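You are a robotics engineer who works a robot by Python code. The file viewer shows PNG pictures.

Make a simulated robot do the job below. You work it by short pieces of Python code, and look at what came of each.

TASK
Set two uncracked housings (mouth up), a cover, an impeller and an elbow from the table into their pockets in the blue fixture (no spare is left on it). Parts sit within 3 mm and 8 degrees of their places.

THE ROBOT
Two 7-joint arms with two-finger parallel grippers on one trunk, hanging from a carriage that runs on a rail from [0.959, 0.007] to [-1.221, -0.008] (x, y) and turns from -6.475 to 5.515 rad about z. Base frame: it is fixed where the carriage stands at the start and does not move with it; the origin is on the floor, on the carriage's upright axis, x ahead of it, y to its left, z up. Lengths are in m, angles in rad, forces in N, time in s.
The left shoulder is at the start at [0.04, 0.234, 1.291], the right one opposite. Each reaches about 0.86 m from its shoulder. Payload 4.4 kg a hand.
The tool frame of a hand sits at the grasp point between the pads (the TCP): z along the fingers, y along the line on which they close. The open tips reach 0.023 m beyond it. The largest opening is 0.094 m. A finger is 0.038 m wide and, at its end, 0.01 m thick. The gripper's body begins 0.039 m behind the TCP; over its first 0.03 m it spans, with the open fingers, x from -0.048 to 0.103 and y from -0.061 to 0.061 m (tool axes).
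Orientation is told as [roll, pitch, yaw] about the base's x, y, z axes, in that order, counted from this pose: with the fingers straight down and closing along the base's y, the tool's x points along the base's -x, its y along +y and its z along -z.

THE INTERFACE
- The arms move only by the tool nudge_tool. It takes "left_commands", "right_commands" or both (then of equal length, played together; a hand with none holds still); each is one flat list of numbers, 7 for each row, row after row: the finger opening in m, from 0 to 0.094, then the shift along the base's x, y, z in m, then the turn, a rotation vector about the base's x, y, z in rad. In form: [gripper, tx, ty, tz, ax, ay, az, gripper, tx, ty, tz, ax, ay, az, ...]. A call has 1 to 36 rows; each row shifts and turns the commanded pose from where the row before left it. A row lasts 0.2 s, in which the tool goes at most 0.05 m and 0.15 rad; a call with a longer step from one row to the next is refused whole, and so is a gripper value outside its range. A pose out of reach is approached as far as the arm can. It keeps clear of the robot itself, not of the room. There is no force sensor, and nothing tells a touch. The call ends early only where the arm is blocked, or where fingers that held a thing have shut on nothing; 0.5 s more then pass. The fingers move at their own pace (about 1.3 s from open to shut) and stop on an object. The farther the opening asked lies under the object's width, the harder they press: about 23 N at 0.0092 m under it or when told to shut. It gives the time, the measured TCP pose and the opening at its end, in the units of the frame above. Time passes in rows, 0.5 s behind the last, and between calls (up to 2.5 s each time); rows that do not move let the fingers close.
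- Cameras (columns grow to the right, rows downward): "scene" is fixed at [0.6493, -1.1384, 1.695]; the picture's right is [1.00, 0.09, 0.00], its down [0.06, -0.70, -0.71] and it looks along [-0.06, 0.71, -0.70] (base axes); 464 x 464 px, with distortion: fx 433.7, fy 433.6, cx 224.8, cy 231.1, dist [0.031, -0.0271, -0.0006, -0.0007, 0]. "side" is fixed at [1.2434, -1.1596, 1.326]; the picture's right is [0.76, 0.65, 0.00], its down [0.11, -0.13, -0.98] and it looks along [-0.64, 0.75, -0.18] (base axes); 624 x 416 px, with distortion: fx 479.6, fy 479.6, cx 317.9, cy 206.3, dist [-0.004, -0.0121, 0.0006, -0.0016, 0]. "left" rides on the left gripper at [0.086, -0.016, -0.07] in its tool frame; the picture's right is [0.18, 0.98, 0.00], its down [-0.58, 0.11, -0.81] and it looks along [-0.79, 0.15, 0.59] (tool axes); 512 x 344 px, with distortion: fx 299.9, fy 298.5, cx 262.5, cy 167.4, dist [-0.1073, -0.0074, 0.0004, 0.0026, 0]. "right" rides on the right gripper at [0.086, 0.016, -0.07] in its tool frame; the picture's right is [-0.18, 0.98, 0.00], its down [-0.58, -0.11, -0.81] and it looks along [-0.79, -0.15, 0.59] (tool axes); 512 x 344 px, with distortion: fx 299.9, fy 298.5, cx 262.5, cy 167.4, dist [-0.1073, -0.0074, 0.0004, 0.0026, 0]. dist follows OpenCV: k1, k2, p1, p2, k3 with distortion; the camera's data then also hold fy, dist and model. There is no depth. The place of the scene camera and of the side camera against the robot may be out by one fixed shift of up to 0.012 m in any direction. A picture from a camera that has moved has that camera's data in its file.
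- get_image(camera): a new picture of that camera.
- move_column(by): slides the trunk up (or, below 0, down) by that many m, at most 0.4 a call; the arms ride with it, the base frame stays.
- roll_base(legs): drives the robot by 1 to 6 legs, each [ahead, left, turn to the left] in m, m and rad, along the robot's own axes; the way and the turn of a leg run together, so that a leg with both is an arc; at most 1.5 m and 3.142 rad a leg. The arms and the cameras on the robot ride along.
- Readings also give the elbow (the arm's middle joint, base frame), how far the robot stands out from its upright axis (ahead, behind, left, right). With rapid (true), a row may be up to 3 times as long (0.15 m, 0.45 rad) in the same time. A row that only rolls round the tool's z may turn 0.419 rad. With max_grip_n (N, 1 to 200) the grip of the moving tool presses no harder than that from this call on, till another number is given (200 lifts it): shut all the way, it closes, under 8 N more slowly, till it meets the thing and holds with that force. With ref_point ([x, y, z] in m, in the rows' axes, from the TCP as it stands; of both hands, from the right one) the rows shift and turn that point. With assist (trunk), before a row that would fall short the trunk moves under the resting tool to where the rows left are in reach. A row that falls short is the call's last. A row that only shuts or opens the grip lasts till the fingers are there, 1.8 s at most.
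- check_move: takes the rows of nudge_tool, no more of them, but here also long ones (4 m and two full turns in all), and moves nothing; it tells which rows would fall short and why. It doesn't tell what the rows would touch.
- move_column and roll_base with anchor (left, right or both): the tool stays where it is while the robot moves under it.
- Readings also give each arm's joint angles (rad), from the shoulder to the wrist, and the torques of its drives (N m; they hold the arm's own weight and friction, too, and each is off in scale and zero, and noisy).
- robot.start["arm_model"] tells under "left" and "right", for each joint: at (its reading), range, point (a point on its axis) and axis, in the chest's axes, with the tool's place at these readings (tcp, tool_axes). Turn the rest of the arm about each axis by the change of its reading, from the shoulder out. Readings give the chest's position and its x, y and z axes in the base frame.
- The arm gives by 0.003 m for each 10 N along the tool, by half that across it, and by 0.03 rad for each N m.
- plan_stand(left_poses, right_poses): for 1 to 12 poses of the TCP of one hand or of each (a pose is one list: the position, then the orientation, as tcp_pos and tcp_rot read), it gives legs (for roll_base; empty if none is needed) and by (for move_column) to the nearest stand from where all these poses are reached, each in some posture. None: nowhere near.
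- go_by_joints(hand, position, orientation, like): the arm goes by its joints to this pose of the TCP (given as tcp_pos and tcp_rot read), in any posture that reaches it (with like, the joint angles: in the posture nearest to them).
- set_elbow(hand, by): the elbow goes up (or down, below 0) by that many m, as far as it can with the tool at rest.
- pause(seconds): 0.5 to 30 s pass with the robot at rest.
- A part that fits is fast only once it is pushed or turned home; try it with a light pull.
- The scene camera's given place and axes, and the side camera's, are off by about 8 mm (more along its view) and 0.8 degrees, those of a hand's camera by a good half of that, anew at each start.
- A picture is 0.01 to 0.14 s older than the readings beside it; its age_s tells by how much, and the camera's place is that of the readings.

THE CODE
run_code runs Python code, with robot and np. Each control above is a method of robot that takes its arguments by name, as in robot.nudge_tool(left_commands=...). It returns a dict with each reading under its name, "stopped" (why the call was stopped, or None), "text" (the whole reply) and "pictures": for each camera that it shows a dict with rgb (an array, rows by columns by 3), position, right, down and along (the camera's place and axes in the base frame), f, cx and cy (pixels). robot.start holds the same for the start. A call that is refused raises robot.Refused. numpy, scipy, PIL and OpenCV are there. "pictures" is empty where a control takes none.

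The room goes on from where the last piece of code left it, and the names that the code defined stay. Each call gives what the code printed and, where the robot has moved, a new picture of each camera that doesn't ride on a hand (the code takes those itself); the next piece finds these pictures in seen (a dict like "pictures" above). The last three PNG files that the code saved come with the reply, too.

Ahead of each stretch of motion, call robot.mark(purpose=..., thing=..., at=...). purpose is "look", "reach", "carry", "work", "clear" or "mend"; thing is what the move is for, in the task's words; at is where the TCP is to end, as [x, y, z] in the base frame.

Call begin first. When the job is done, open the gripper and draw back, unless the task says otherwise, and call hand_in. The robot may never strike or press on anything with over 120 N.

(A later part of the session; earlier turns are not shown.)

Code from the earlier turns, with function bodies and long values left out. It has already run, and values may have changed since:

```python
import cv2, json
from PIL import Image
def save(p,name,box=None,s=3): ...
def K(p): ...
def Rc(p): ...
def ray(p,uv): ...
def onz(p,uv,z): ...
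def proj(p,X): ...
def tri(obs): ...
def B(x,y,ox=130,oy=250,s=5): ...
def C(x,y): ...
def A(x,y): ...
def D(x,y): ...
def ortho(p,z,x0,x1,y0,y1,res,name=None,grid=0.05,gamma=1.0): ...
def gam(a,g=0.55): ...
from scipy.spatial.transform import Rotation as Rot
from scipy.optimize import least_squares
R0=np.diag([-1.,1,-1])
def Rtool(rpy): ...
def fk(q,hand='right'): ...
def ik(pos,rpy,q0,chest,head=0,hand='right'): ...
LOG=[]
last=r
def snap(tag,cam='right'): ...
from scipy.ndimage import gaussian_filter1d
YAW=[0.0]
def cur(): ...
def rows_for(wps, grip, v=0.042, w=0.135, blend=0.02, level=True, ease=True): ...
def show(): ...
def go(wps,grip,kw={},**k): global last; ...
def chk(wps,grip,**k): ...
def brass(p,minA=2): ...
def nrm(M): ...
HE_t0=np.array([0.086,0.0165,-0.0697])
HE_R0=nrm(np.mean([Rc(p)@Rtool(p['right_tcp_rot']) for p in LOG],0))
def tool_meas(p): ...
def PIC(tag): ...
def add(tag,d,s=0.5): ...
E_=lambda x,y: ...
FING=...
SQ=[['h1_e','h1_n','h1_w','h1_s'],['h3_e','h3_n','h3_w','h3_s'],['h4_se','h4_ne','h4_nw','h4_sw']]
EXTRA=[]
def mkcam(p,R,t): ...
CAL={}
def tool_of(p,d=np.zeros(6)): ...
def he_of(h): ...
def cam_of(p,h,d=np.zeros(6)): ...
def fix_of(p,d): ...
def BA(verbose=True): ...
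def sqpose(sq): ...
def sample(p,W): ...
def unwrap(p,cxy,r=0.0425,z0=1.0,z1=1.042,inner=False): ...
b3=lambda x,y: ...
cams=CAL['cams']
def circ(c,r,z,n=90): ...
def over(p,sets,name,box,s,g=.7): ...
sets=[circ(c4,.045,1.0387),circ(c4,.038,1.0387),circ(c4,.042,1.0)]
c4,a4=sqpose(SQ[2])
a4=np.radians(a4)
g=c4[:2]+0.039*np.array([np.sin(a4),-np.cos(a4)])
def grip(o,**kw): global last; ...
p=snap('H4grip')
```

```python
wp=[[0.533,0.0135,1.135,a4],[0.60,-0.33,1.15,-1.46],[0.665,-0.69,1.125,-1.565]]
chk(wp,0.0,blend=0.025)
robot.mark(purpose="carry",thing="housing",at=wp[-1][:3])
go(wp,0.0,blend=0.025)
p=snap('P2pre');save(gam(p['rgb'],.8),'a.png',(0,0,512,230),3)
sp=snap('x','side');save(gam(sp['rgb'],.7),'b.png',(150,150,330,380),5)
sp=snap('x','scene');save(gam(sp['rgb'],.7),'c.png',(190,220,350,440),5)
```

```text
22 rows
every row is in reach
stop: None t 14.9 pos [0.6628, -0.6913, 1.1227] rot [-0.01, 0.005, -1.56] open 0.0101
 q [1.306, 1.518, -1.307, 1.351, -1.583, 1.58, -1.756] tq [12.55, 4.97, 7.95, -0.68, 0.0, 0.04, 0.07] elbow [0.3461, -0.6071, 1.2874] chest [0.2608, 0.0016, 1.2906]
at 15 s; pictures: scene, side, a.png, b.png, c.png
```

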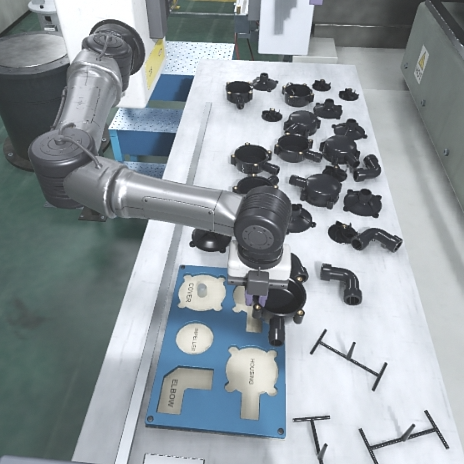

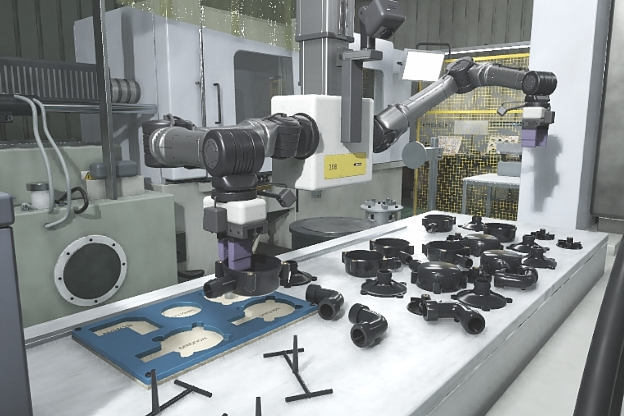

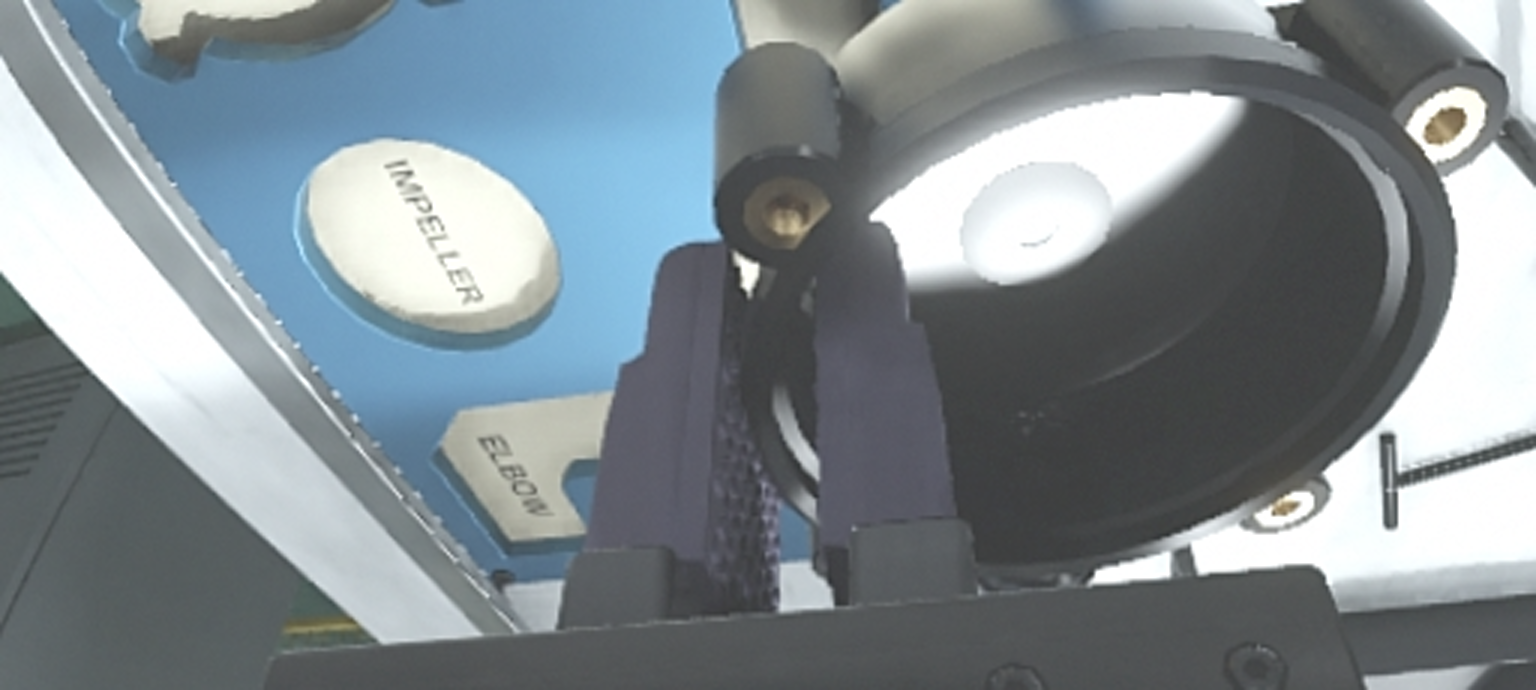

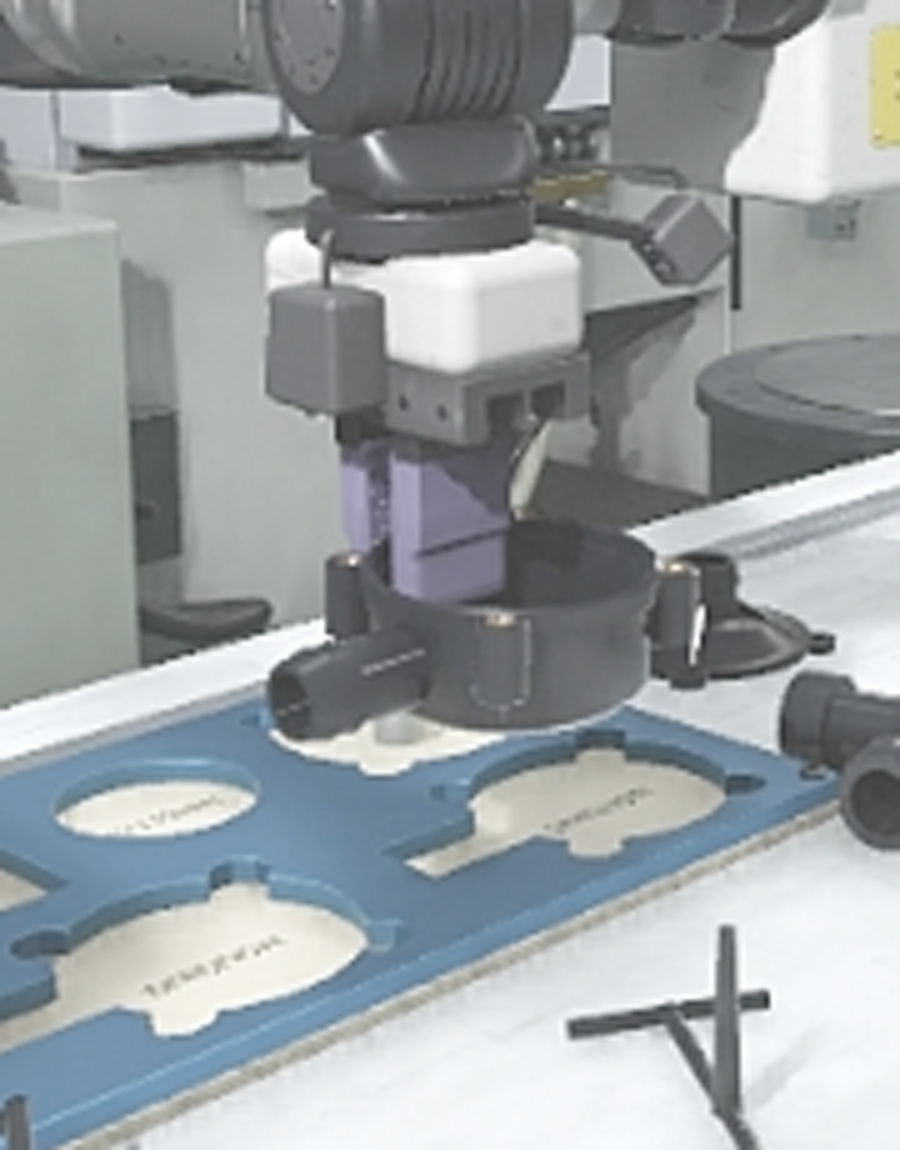

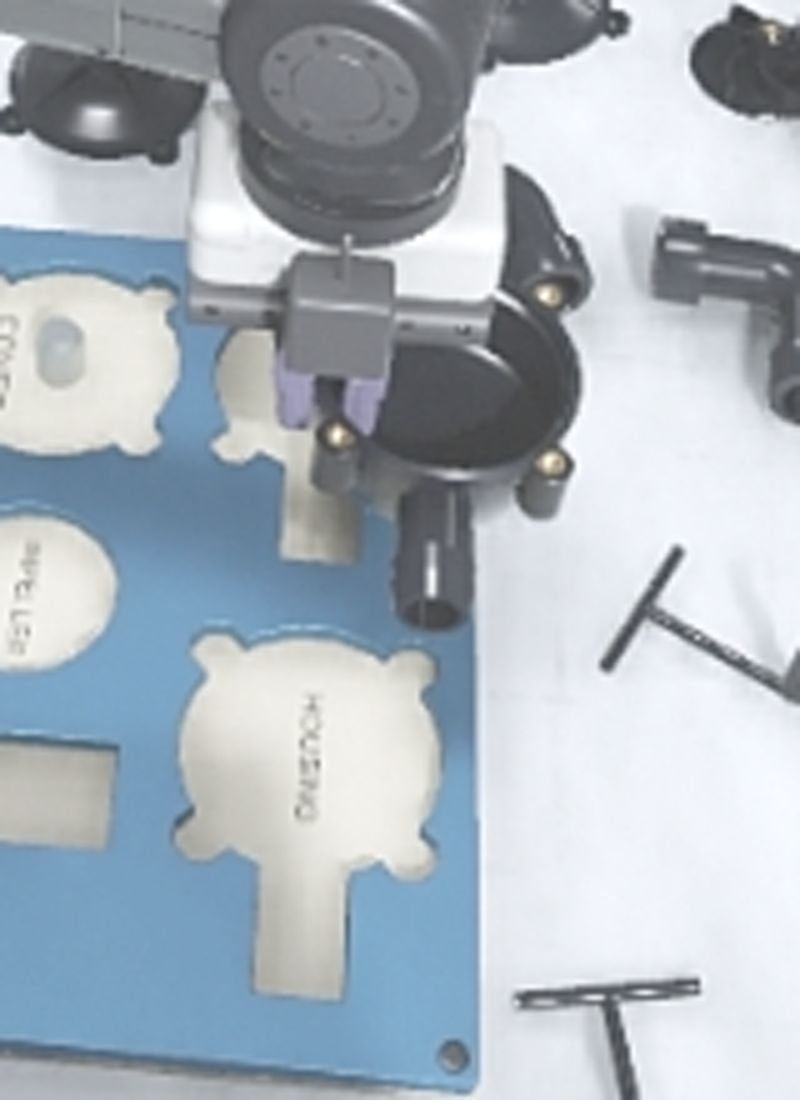

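```python
for t in('H4pre','H4side','H4at','H4grip','P2pre'):
    p=PIC(t);Ra=nrm(Rc(p).T@HE_R0);print(t,np.array(p['position'])-Ra@HE_t0,Rot.from_matrix(Ra@R0).as_euler('xyz'),p['right_tcp_pos'],p['right_tcp_rot'])
    a,b,_=fk(p['right_joint angles']);Rh=Rot.from_euler('z',-0.003).as_matrix();print('   fk',Rh@a+p['chest position'],Rot.from_matrix(Rh@b@R0).as_euler('xyz'))
g=robot.get_image(camera='right');print(g['text'],g['pictures']['right']['position'],p['position'])
cm=cam_of(p,CAL['h'])
o1=ortho(cm,1.0135,0.49,0.74,-0.9,-0.62,0.0003);o2=ortho(CAL['cams']['scene'],1.0135,0.49,0.74,-0.9,-0.62,0.0003)
Image.fromarray(np.hstack([o1[:,:600],cv2.addWeighted(o1,.5,o2,.5,0)])).save('a.png')
scP2=snap('x','scene');sdP2=snap('x','side')
print([tuple(map(float,b)) for b in brass(scP2) if 240<b[0]<320 and 260<b[1]<330],[tuple(map(float,b)) for b in brass(sdP2,1) if 200<b[0]<300 and 250<b[1]<280])
save(gam(p['rgb'],.8),'b.png',(90,35,220,205),7)
```

```text
H4pre [0.5669 0.0877 1.1192] [-0.0013 -0.0037 -1.3984] [0.5653, 0.0866, 1.1195] [0.0, -0.001, -1.397]
   fk [0.5665 0.088  1.12  ] [-0.0018 -0.0014 -1.3992]
H4side [0.5013 0.0205 1.1001] [ 0.0035  0.0006 -0.8036] [0.501, 0.0206, 1.1003] [0.005, 0.003, -0.803]
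   fk [0.5016 0.0213 1.1013] [ 0.0036  0.0039 -0.8055]
H4at [0.5337 0.0141 1.0411] [-0.0029 -0.0046 -1.3517] [0.5334, 0.0135, 1.0432] [-0.004, -0.004, -1.352]
   fk [0.5336 0.0146 1.0421] [-0.0028 -0.0036 -1.3535]
H4grip [0.533  0.0145 1.0422] [ 0.0011 -0.0037 -1.3538] [0.5322, 0.0144, 1.0425] [0.003, -0.003, -1.354]
   fk [0.5339 0.0148 1.0433] [ 0.0015 -0.0032 -1.354 ]
P2pre [ 0.6643 -0.6903  1.1208] [-0.0107  0.0023 -1.5589] [0.6628, -0.6913, 1.1227] [-0.01, 0.005, -1.56]
   fk [ 0.6626 -0.6913  1.1218] [-0.0126  0.0033 -1.5574]
taken [ 0.6805 -0.6043  1.1905] [ 0.6805 -0.6043  1.1905]
[(299.5, 278.5, 299.5, 278.6, 14.0), (257.5, 306.5, 257.5, 306.6, 14.0), (300.0, 312.0, 299.9, 312.2, 19.0)] [(284.0, 262.5, 284.2, 262.7, 5.0), (250.0, 274.0, 249.9, 274.0, 3.0)]
at 15 s; pictures: a.png, b.png
```

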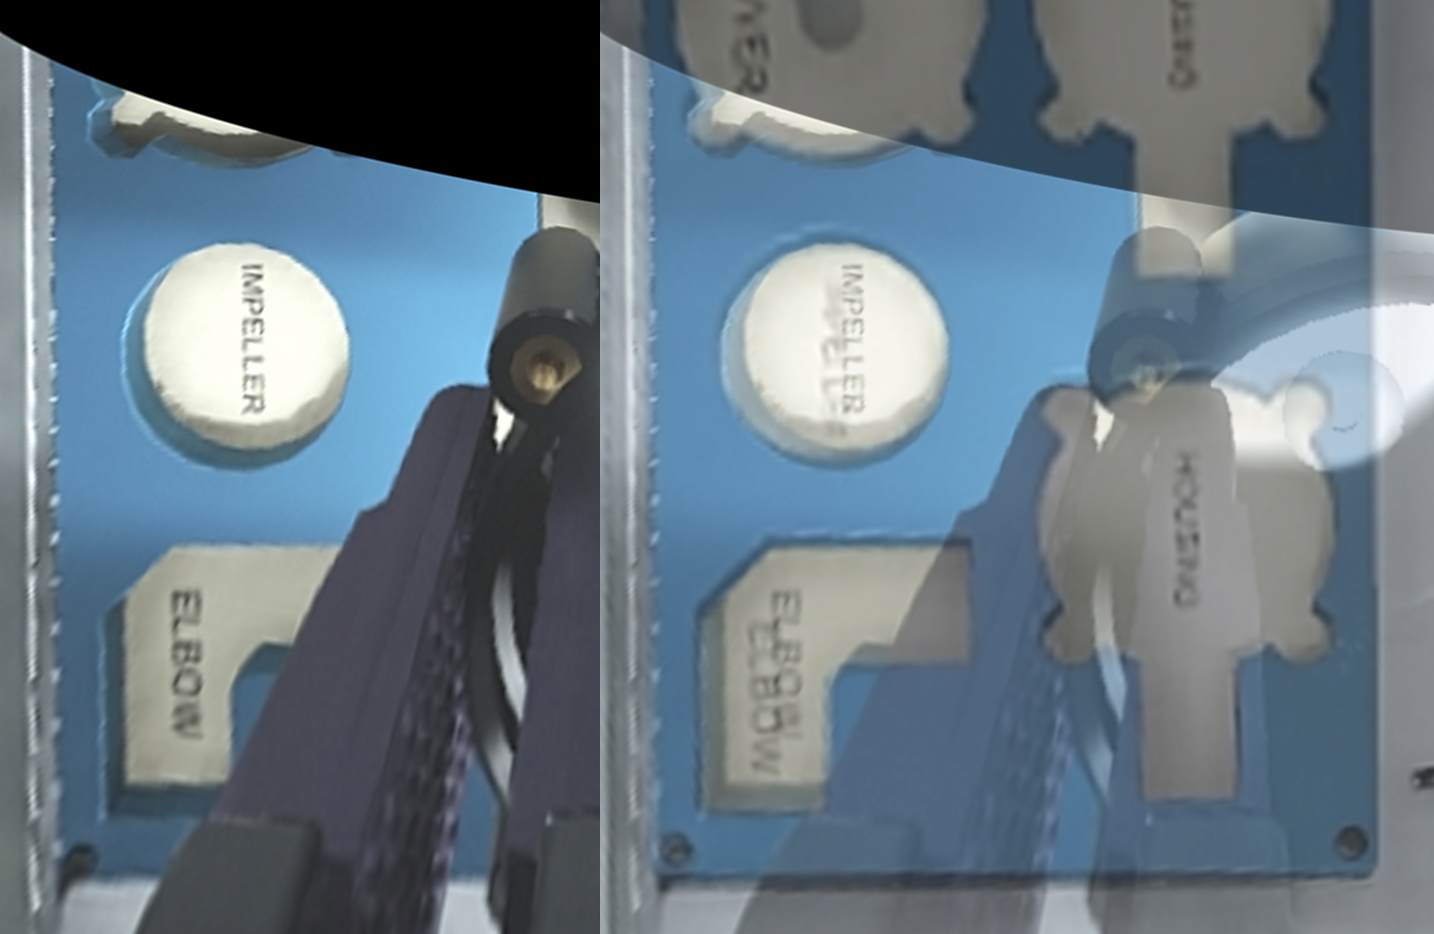

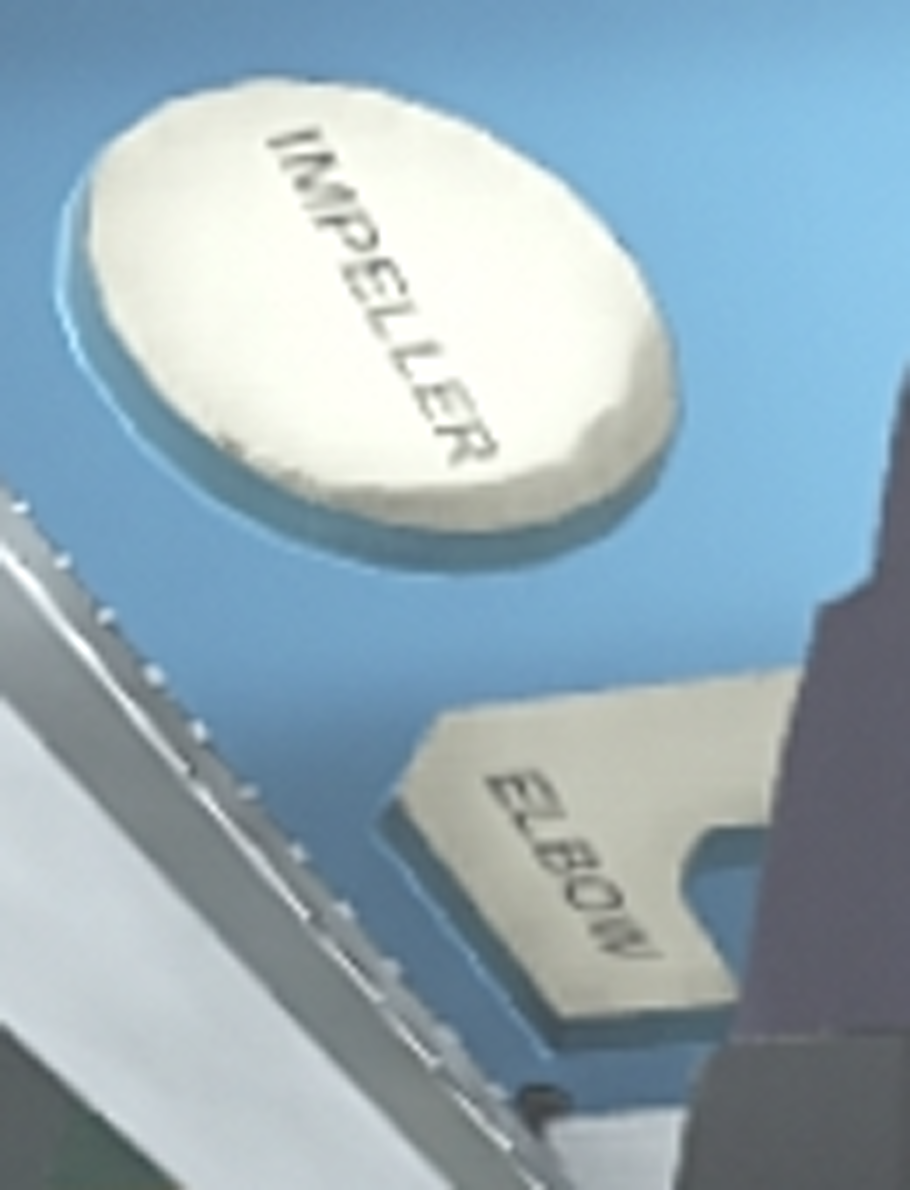

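```python
add('H4at',dict(h4_nw=b3(787,211),h4_ne=b3(1464,135),h4_sw=b3(861,563),h4_se=b3(1299,520)),1.0)
G_=lambda x,y:B(x,y,90,35,7)
FING+= [(1,-1,.0394,b3(625,257)),(-1,-1,.0394,b3(693,427)),(1,1,.0394,b3(931,208))]
add('P2pre',dict(k_nw=b3(786,212),k_ne=b3(1446,124),k_se=b3(1286,508)),1.0)
add('scene',dict(k_ne=(299.5,278.6),k_sw=(257.3,306.5),k_se=(299.9,312.2)),0.4)
add('side',dict(k_ne=(284.2,262.8),k_se=(249.9,273.5),k_sw=B(347,561,150,150,5)),0.5)
def circfit(cam,px,z):
    X=onz(cam,px,z);s=least_squares(lambda v:np.hypot(X[:,0]-v[0],X[:,1]-v[1])-v[2],np.r_[X[:,:2].mean(0),.03]);return s.x,np.abs(s.fun).max()
v,e=circfit(cm,[G_(*q) for q in[(270,78),(165,98),(95,155),(60,240),(72,340),(150,452),(290,543),(450,575),(580,548),(668,460),(676,350),(625,245),(490,130),(385,88)]],1.015);print(v,e)
add('P2pre',dict(ip=proj(cm,[v[0],v[1],1.015])[0]),0.6)
v,e=circfit(CAL['cams']['scene'],[B(*q) for q in[(229,450),(250,388),(325,356),(395,380),(418,430),(392,495),(320,523),(255,503)]],1.015);print(v,e)
add('scene',dict(ip=proj(CAL['cams']['scene'],[v[0],v[1],1.015])[0]),0.4)
add('side',dict(ip=C(604,250)),0.6)
add('P2pre',dict(e1=G_(442,712),e2=G_(372,828),e3=G_(556,1055),s_nearL=G_(541,1097)),0.8)
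add('scene',dict(e1=B(243,577),e2=B(168,627),e3=B(131,811)),0.5)
add('side',dict(e3=C(143,345)),0.6)
EXTRA[:]=[lambda X:np.array([X[k][2]-X['ip'][2] for k in('e1','e2','e3')])/.0003,
 lambda X:np.array([np.linalg.norm(X[a]-X[b])-.069 for a,b in[('k_ne','k_se'),('k_se','k_sw'),('k_sw','k_nw'),('k_nw','k_ne')]]+list(X['k_ne']+X['k_sw']-X['k_nw']-X['k_se']))/.0003]
CAL['X']['k_nw']=np.array([.668,-.656,1.118])
BA(2)
def held(Y): # se, ne, nw, sw
    M=np.array([[1,1,0],[-1,1,0],[-1,-1,0],[1,-1,0]])*.0345;c=Y.mean(0)
    return c,Rot.align_vectors(Y-c,M)[0]
hc,hR=held(np.array([CAL['X'][k] for k in('k_se','k_ne','k_nw','k_sw')]));print(hc,hR.as_euler('xyz',degrees=True),tool_of(p,CAL['D']['P2pre'])[1])
ortho(CAL['cams']['scene'],CAL['X']['ip'][2],0.49,0.74,-0.9,-0.54,0.0003,'c.png',grid=0)
```

```text
[ 0.5618 -0.7258  0.0341] 0.00023494083519484676
[ 0.5598 -0.725   0.0344] 0.00045633919016477287
cost 26.943080992686724 n 298 151
he [ 0.0028 -0.0006 -0.005   0.0013  0.001   0.0046] +- [0.0005 0.0004 0.0008 0.002  0.002  0.0017]
scene [ 0.0045 -0.0067  0.0031 -0.0057  0.004   0.0105] side [-0.0039 -0.0015  0.0023 -0.0021  0.0005  0.007 ] misc [0.0176 0.023  0.049  1.0377] [0.0003 0.0007 0.0002 0.001 ]
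scene rms 0.22 max 0.72 h4_se 
side rms 0.29 max 0.66 e3 
H4at rms 0.29 max 0.43 h4_se [-0.0002 -0.     -0.0001  0.0001 -0.     -0.0001]
H4pre rms 0.19 max 0.27 h4_se [ 0.0005  0.0002  0.0002 -0.0001 -0.0005  0.0002]
H4side rms 0.27 max 0.44 h4_ne [ 0.     -0.0002 -0.0001 -0.0003  0.0001  0.0001]
P2pre rms 0.33 max 0.65 k_ne [ 0.0001  0.0004  0.     -0.      0.0002 -0.0002]
rolled rms 0.26 max 0.76 c2 [-0.0003 -0.0004 -0.0001 -0.0009  0.0006  0.0002]
start rms 0.28 max 0.56 h1_e [-0.0001  0.      0.0001  0.0004 -0.0001  0.    ]
c1 [ 0.5574 -0.4555  1.0368] [0.0009 0.0011 0.0013]
c2 [ 0.7416 -0.3783  1.0363] [0.0009 0.0011 0.0013]
c3 [ 0.9123 -0.3049  1.037 ] [0.0012 0.0021 0.0016]
e1 [ 0.5408 -0.7839  1.0124] [0.001  0.0011 0.0013]
e2 [ 0.5191 -0.8047  1.0124] [0.0011 0.0012 0.0013]
e3 [ 0.5203 -0.8658  1.0123] [0.0012 0.0013 0.0013]
h1_e [ 0.6962 -0.3079  1.0377] [0.0006 0.0007 0.001 ]
h1_n [ 0.6406 -0.2667  1.0377] [0.0006 0.0006 0.001 ]
h1_s [ 0.655  -0.3636  1.0377] [0.0006 0.0007 0.001 ]
h1_w [ 0.5994 -0.3224  1.0377] [0.0006 0.0007 0.001 ]
h2_e [ 0.677  -0.162   1.0377] [0.0011 0.0012 0.0017]
h2_s [ 0.6435 -0.223   1.038 ] [0.0007 0.0007 0.0012]
h3_e [ 0.7889 -0.0952  1.0377] [0.0008 0.001  0.001 ]
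h3_n [ 0.726  -0.0663  1.0378] [0.0008 0.001  0.001 ]
h3_s [ 0.76   -0.1581  1.0377] [0.0008 0.001  0.001 ]
h3_w [ 0.6971 -0.1292  1.0377] [0.0007 0.001  0.001 ]
h4_ne [0.5984 0.0626 1.0378] [0.0005 0.0006 0.001 ]
h4_nw [0.5309 0.0478 1.0378] [0.0004 0.0005 0.001 ]
h4_se [ 0.6131 -0.0051  1.0377] [0.0005 0.0006 0.001 ]
h4_sw [ 0.5454 -0.0199  1.0377] [0.0004 0.0006 0.001 ]
imp1 [0.6806 0.0906 1.0241] [0.0009 0.0008 0.0014]
imp2 [ 0.8538 -0.4151  1.0226] [0.001  0.0011 0.0012]
ip [ 0.5598 -0.7268  1.0123] [0.0009 0.0009 0.0012]
k_ne [ 0.7372 -0.6565  1.1143] [0.0006 0.0008 0.001 ]
k_nw [ 0.6683 -0.6563  1.1182] [0.0006 0.0008 0.0012]
k_se [ 0.7367 -0.7255  1.1137] [0.0007 0.0008 0.0011]
k_sw [ 0.6678 -0.7253  1.1176] [0.0007 0.0008 0.0011]
s_farL [ 0.5106 -0.5649  1.0137] [0.0011 0.0012 0.0012]
s_farR [ 0.7139 -0.5632  1.0137] [0.0008 0.0011 0.0012]
s_nearL [ 0.5128 -0.8775  1.0137] [0.0012 0.0013 0.0012]
s_nearR [ 0.7152 -0.8764  1.0137] [0.001  0.0013 0.0012]
[ 0.7025 -0.6909  1.1159] [ -3.2929   0.4867 -90.2724] [ 0.6637 -0.6904  1.1218]
at 15 s; pictures: c.png
```

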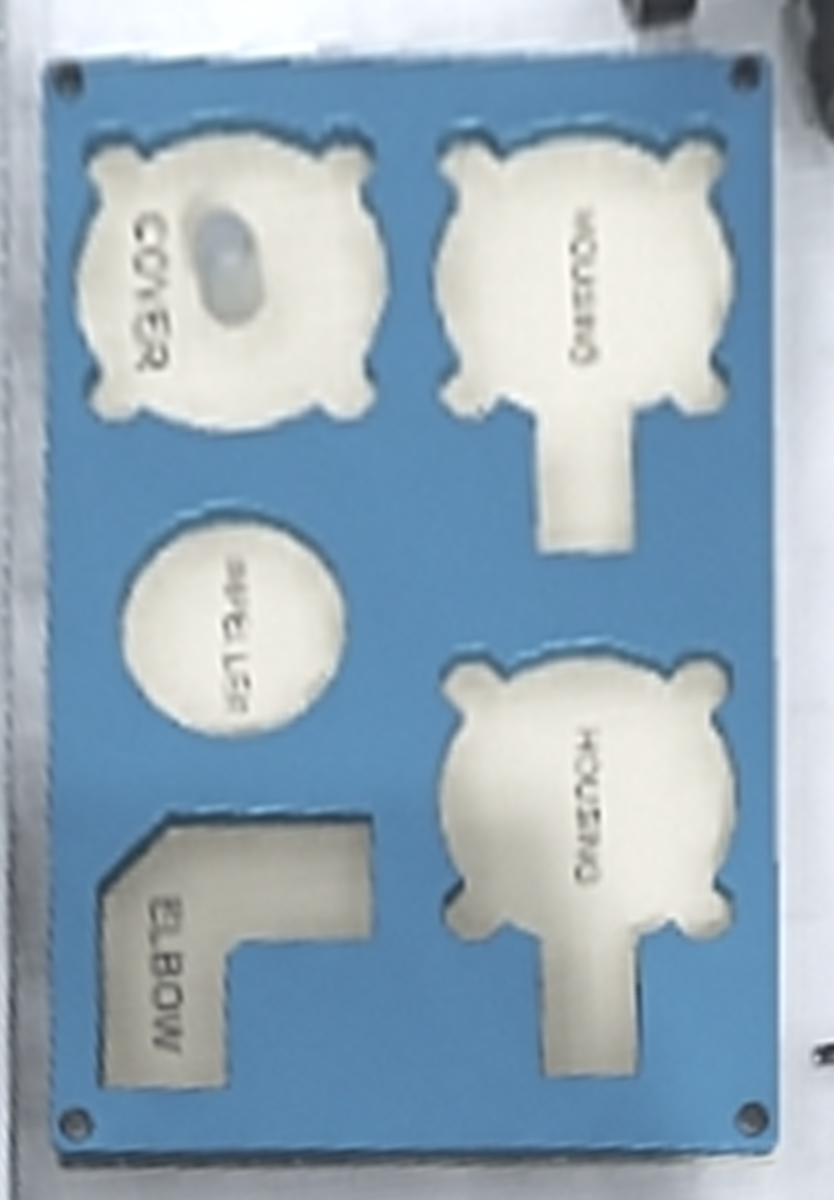

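```python
cs,cd=CAL['cams']['scene'],CAL['cams']['side']
def zat(cam,uv,xy):
    d=ray(cam,uv)[0];o=cam['position'];t=np.dot(np.array(xy)-o[:2],d[:2])/np.dot(d[:2],d[:2]);return o[2]+t*d[2]
print([round(zat(cd,C(440,y),(.7215,-.884)),4) for y in(598,625,648)])
print('floor',tri([(CAL['cams']['P2pre'],G_(562,1017)),(cd,C(165,362))]),zat(CAL['cams']['P2pre'],G_(562,1017),CAL['X']['e3'][:2]))
u=cd['position'][:2]-hc[:2];u/=np.linalg.norm(u);print('housing bottom',zat(cd,B(510,726,150,150,5),hc[:2]+.040*u),hc[2]-.0018)
def rows_for(wps,grip,v=0.042,w=0.135,blend=0.02,tilt=(0,0),ease=True):
    p,e=cur();W=np.array([np.r_[p,e[2]]]+[list(x) for x in wps],float)
    tl=e[:2] if tilt is None else np.array(tilt)
    d=np.diff(W,axis=0);L=np.maximum(np.maximum(np.linalg.norm(d[:,:3],axis=1)/v,abs(d[:,3])/w),1e-6)
    s=np.r_[0,np.cumsum(L)];N=600;u=np.linspace(0,s[-1],N)
    Q=np.c_[tuple(np.interp(u,s,W[:,i]) for i in range(4))]
    if len(wps)>1 and blend>0:
        sg=min(blend/v/(s[-1]/N),N/6)
        E=np.r_[2*Q[0]-Q[:0:-1],Q,2*Q[-1]-Q[-2::-1]]
        Q=gaussian_filter1d(E,sg,axis=0)[N-1:2*N-1]
    n=1
    while True:
        wt=np.minimum(1,np.minimum((np.arange(n)+1)/2.5,(n-np.arange(n))/3.)) if ease else np.ones(n)
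        if wt.sum()>=s[-1]:break
        n+=1
    t=np.r_[0,np.cumsum(wt)]/wt.sum()*s[-1]
    Z=np.c_[tuple(np.interp(t,u,Q[:,i]) for i in range(4))]
    g=np.array(grip)[np.clip(np.searchsorted(s,t[:-1],side='right')-1,0,len(wps)-1)] if np.ndim(grip) else np.full(n,grip)
    Rs=[Rot.from_euler('xyz',np.r_[e[:2]+(tl-e[:2])*t[i]/s[-1],Z[i,3]]) for i in range(n+1)]
    rows=[]
    for i in range(n): rows+=[float(g[i])]+list(map(float,Z[i+1,:3]-Z[i,:3]))+list(map(float,(Rs[i+1]*Rs[i].inv()).as_rotvec()))
    return rows,Z
def cur():
    p=np.array(last['right_tcp_pos']);e=np.array(last['right_tcp_rot'],float)
    if LOG[-1]['right_tcp_pos'] is last['right_tcp_pos']:
        R,p=tool_meas(LOG[-1]);e=Rot.from_matrix(R@R0).as_euler('xyz')
    e[2]+=2*np.pi*np.round((YAW[0]-e[2])/(2*np.pi))
    return p,e
Rt,tt=tool_of(p,CAL['D']['P2pre']);inR=Rt.T@hR.as_matrix();inT=Rt.T@(hc-tt);print(inT)
FA=np.radians(0.4)
def target(pos,yaw):
    R=Rot.from_euler('z',yaw).as_matrix()@inR.T;e=Rot.from_matrix(R@R0).as_euler('xyz');e[2]+=2*np.pi*np.round((YAW[0]-e[2])/(2*np.pi));return np.array(pos)-R@inT,e
tp,te=target([.6666,-.778,1.058],-np.pi/2+FA);print(tp,te)
robot.mark(purpose="carry",thing="housing",at=[tp[0],tp[1],tp[2]-.015])
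go([[tp[0],tp[1],tp[2]+.02,te[2]],[*tp,te[2]]],0.0,tilt=te[:2],v=0.03,blend=0.012)
p=snap('P2hov');save(gam(p['rgb'],.8),'a.png',(0,0,512,230),3);print(cur())
sdP=snap('x','side');save(gam(sdP['rgb'],.7),'b.png',(110,270,270,380),7)
scP=snap('x','scene');save(gam(scP['rgb'],.7),'c.png',(190,310,310,440),7)
print([tuple(map(float,b)) for b in brass(scP) if 200<b[0]<320 and 300<b[1]<430],[tuple(map(float,b)) for b in brass(sdP,1) if 110<b[0]<270 and 280<b[1]<340])
```

```text
[np.float64(1.0118), np.float64(1.0046), np.float64(0.9984)]
floor (array([ 0.5237, -0.8607,  1.0072]), [array([ 0.6, -1. ]), array([-0.5, -0.7])]) 1.0049533261564425
housing bottom 1.0785256056150005 1.1141452816618242
[-0.001   0.0389  0.0054]
[ 0.6275 -0.7779  1.0616] [ 0.0468 -0.0057 -1.5482]
stop: None t 16.4 pos [0.6307, -0.7791, 1.0631] rot [0.048, -0.008, -1.549] open 0.0101
 q [1.175, 1.513, -1.358, 1.056, -1.484, 1.356, -2.066] tq [11.47, 7.98, 6.79, -1.94, 0.07, -0.06, 0.05] elbow [0.3478, -0.6064, 1.2772] chest [0.2608, 0.0016, 1.2906]
(array([ 0.6303, -0.7784,  1.0631]), array([ 0.0478, -0.0085, -1.5487]))
[(276.0, 338.0, 276.5, 338.0, 18.0), (232.5, 372.5, 232.2, 372.3, 12.0), (276.5, 376.5, 276.2, 376.7, 25.0)] [(226.0, 308.0, 226.0, 308.0, 1.0), (158.0, 310.0, 158.0, 310.0, 1.0), (186.0, 322.5, 186.0, 322.5, 10.0)]
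at 16 s; pictures: scene, side, a.png, b.png, c.png
```

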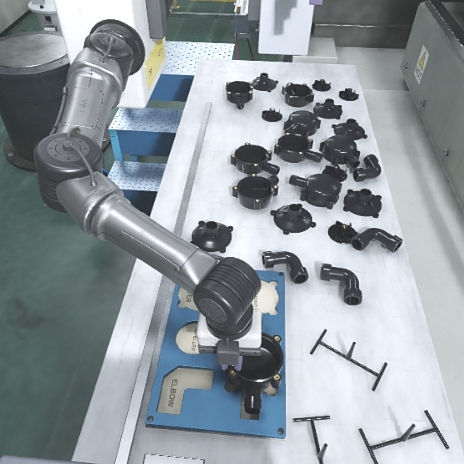

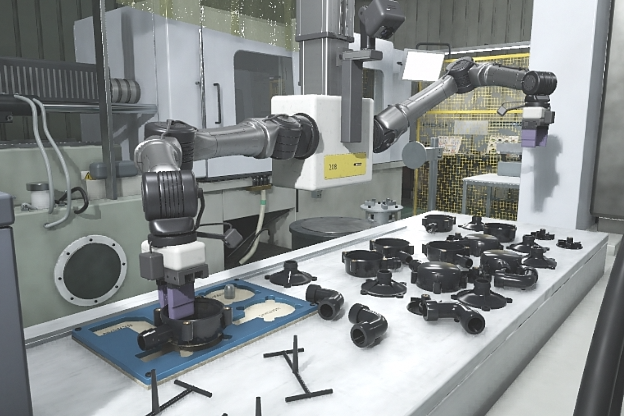

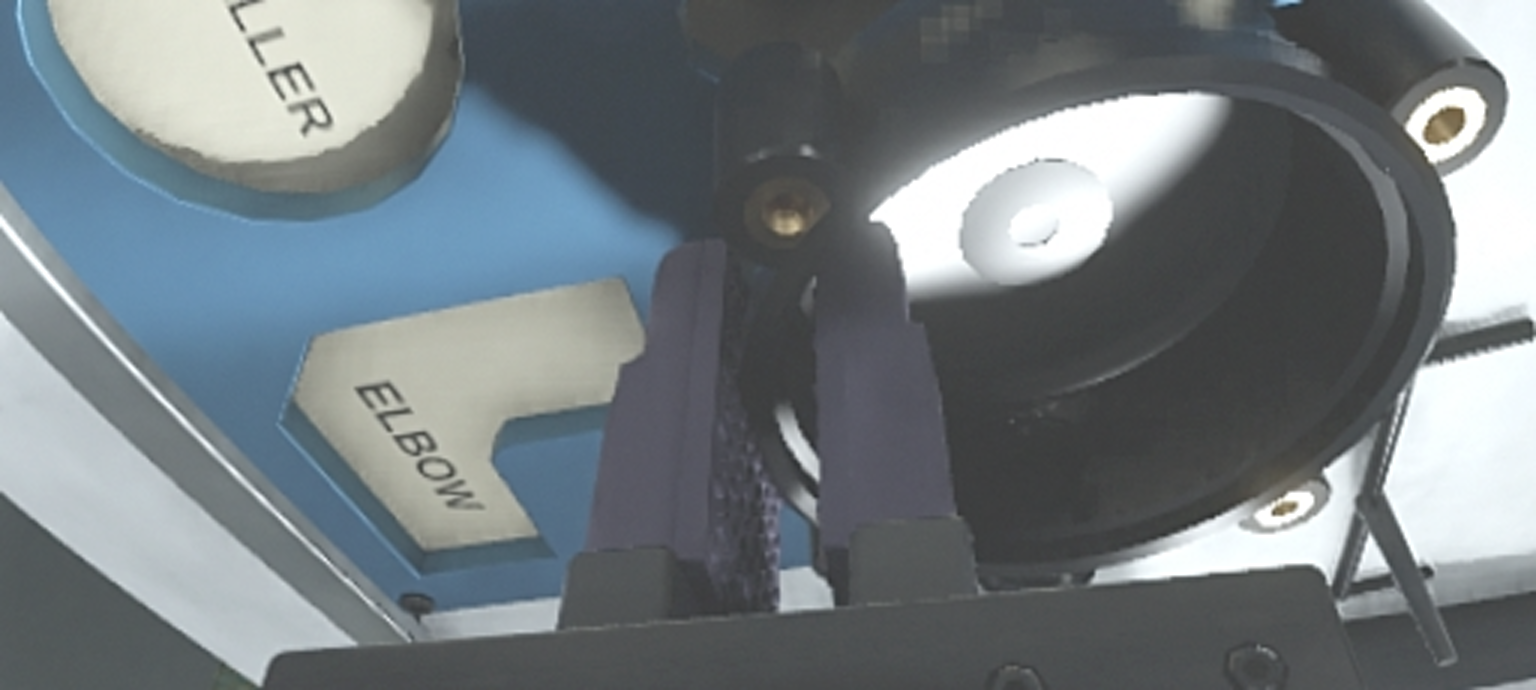

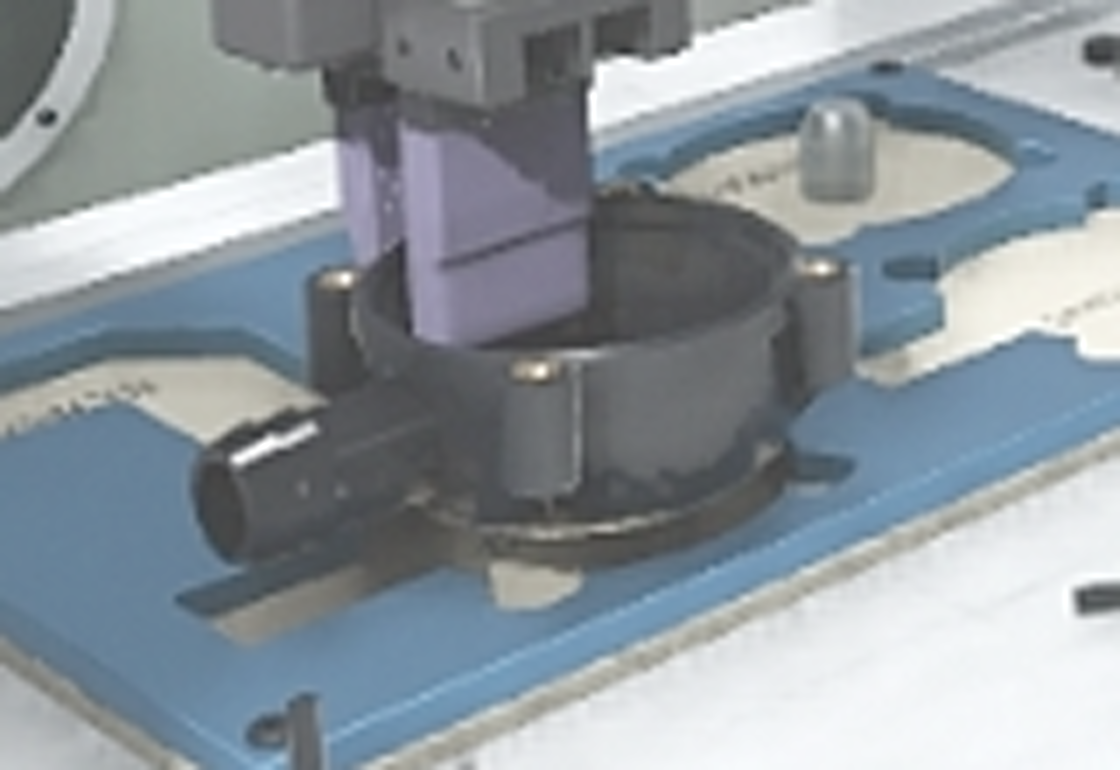

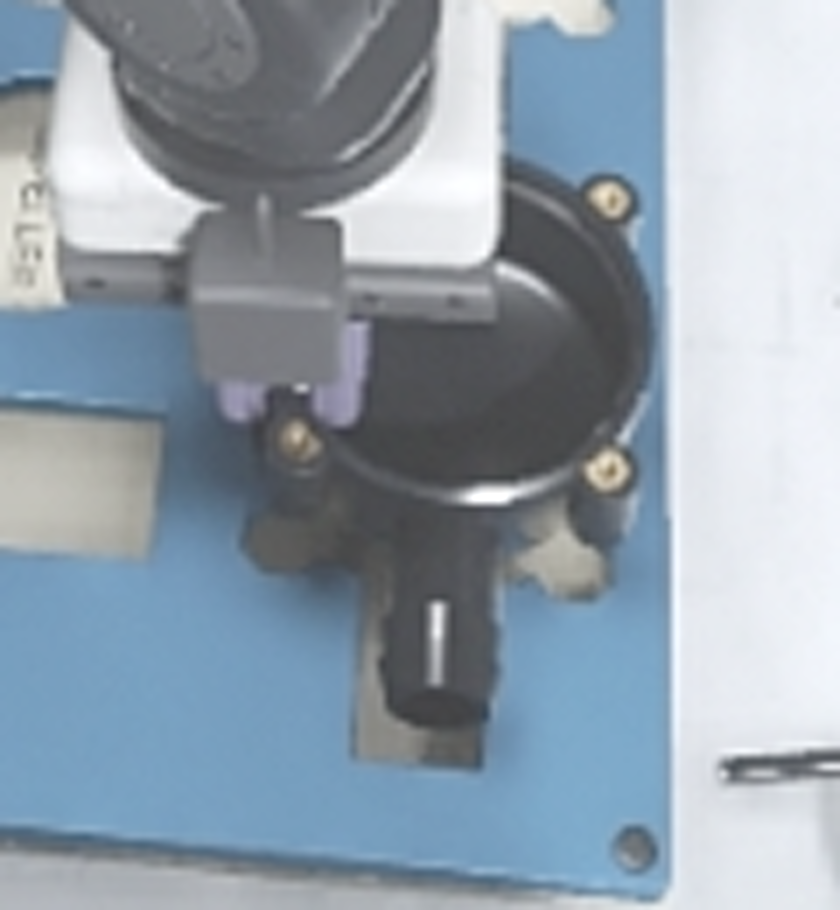

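```python
add('P2hov',dict(m_nw=b3(786,212),m_ne=b3(1446,124),m_se=b3(1286,508)),1.0)
add('P2hov',dict(e1=b3(313,334),e2=b3(277,423),e3=b3(421,576),e4=b3(557,556),e6=b3(623,277),s_nearL=b3(416,601)),0.7)
add('scene',dict(m_ne=(276.5,338),m_sw=(232.2,372.3),m_se=(276.2,376.7)),0.4)
add('scene',dict(e4=B(250,822),e6=B(420,593)),0.6)
H_=lambda x,y:B(x,y,110,270,7)
add('side',dict(m_ne=H_(818,268),m_se=H_(536,371),m_sw=H_(339,279)),0.5)
def sqc(pre): return lambda X:np.array([np.linalg.norm(X[pre+a]-X[pre+b])-.0692 for a,b in[('ne','se'),('se','sw'),('sw','nw'),('nw','ne')]]+list(X[pre+'ne']+X[pre+'sw']-X[pre+'nw']-X[pre+'se']))/.0003
EXTRA[:]=[lambda X:np.array([X[k][2]-X['ip'][2] for k in('e1','e2','e3','e4','e6')])/.0003,sqc('k_'),sqc('m_')]
CAL['X']['m_nw']=np.array([.634,-.744,1.059])
BA()
for k in('ip','e1','e2','e3','e4','e6','s_nearR','s_farR'):print(k,CAL['X'][k])
hc,hR=held(np.array([CAL['X'][k] for k in('m_se','m_ne','m_nw','m_sw')]));print(hc,hR.as_euler('xyz',degrees=True))
PK={k:proj(cs,[*v,1.0123])[0] for k,v in dict(P2=(.6666,-.778),P1=(.6655,-.6213),cov=(.5596,-.6225)).items()}
def pk(k): return onz(CAL['cams']['scene'],PK[k],CAL['X']['ip'][2])[0]
print(pk('P2'),pk('P1'),pk('cov'))
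```

```text
cost 29.913145520002587 n 347 175
he [ 0.003  -0.0005 -0.005   0.0019  0.0014  0.0048] +- [0.0005 0.0004 0.0008 0.0019 0.0019 0.0017]
scene [ 0.0048 -0.0076  0.0048 -0.005   0.0043  0.0098] side [-0.0031 -0.0028  0.003  -0.002   0.0004  0.0063] misc [0.0177 0.023  0.049  1.0377] [0.0003 0.0007 0.0002 0.001 ]
scene rms 0.21 max 0.73 h4_se 
side rms 0.3 max 0.83 e3 
H4at rms 0.31 max 0.44 h4_se [-0.0002 -0.     -0.      0.0001 -0.     -0.0001]
H4pre rms 0.19 max 0.28 h4_se [ 0.0006  0.0002  0.0001 -0.     -0.0006  0.0002]
H4side rms 0.25 max 0.42 h4_ne [ 0.     -0.0002 -0.0001 -0.0003  0.0001  0.0001]
P2hov rms 0.25 max 0.61 e3 [ 0.0001  0.0004 -0.0004  0.0001 -0.     -0.    ]
P2pre rms 0.31 max 0.63 k_ne [ 0.0001  0.0001  0.0004 -0.0004  0.0004 -0.0001]
rolled rms 0.26 max 0.75 c2 [-0.0003 -0.0004 -0.0001 -0.0009  0.0006  0.0001]
start rms 0.29 max 0.6 c1 [-0.0002  0.      0.0001  0.0004  0.0001  0.    ]
ip [ 0.5596 -0.7274  1.0127]
e1 [ 0.5404 -0.7846  1.0127]
e2 [ 0.5186 -0.8054  1.0127]
e3 [ 0.5199 -0.8669  1.0128]
e4 [ 0.5578 -0.8668  1.0127]
e6 [ 0.6013 -0.7846  1.0127]
s_nearR [ 0.7152 -0.8773  1.0139]
s_farR [ 0.7139 -0.5637  1.0138]
[ 0.6697 -0.7784  1.059 ] [ -0.2264  -0.0849 -89.6908]
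[ 0.6665 -0.7789  1.0127] [ 0.6655 -0.6221  1.0127] [ 0.5594 -0.6232  1.0127]
at 16 s; pictures: none, as the robot has not moved
```

```python
p0,e0=cur();d=pk('P2')[:2]-hc[:2]
def rel(rows,**kw):
    global last
    last=robot.nudge_tool(right_commands=[float(x) for r_ in rows for x in (list(r_)+[0]*7)[:7]],**kw);show()
robot.mark(purpose="carry",thing="housing",at=[p0[0]+d[0],p0[1]+d[1],p0[2]-.016])
rel([[0,d[0]*.8,d[1]*.8,-.003],[0,d[0]*.2,d[1]*.2,-.005],[0,0,0,-.005],[0,0,0,-.003]])
p=snap('P2down');save(gam(p['rgb'],.6),'a.png',(0,0,512,230),3);print(cur(),cur()[0]-p0)
sdP=snap('x','side');save(gam(sdP['rgb'],.7),'b.png',(110,270,270,380),7)
scP=snap('x','scene');save(gam(scP['rgb'],.7),'c.png',(190,310,310,440),7)
print([tuple(map(float,b)) for b in brass(scP) if 200<b[0]<320 and 300<b[1]<430],[tuple(map(float,b)) for b in brass(sdP,1) if 110<b[0]<270 and 280<b[1]<340])
```

```text
stop: None t 17.5 pos [0.6268, -0.7777, 1.048] rot [0.048, -0.008, -1.551] open 0.0101
 q [1.145, 1.511, -1.372, 1.054, -1.463, 1.316, -2.068] tq [10.93, 9.0, 6.7, -1.53, 0.13, 0.02, 0.07] elbow [0.3483, -0.6086, 1.2729] chest [0.2609, 0.0017, 1.2906]
(array([ 0.6269, -0.7773,  1.0483]), array([ 0.0481, -0.0073, -1.5501])) [-0.0034  0.0011 -0.0149]
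[(274.0, 342.5, 274.5, 342.2, 16.0), (230.5, 376.0, 230.6, 376.1, 9.0), (274.0, 380.5, 274.0, 380.5, 26.0)] [(226.0, 316.5, 226.0, 316.6, 6.0), (158.0, 318.5, 158.0, 318.2, 4.0), (136.0, 325.0, 136.0, 325.0, 1.0), (186.0, 331.5, 185.6, 331.5, 9.0)]
at 18 s; pictures: scene, side, a.png, b.png, c.png
```

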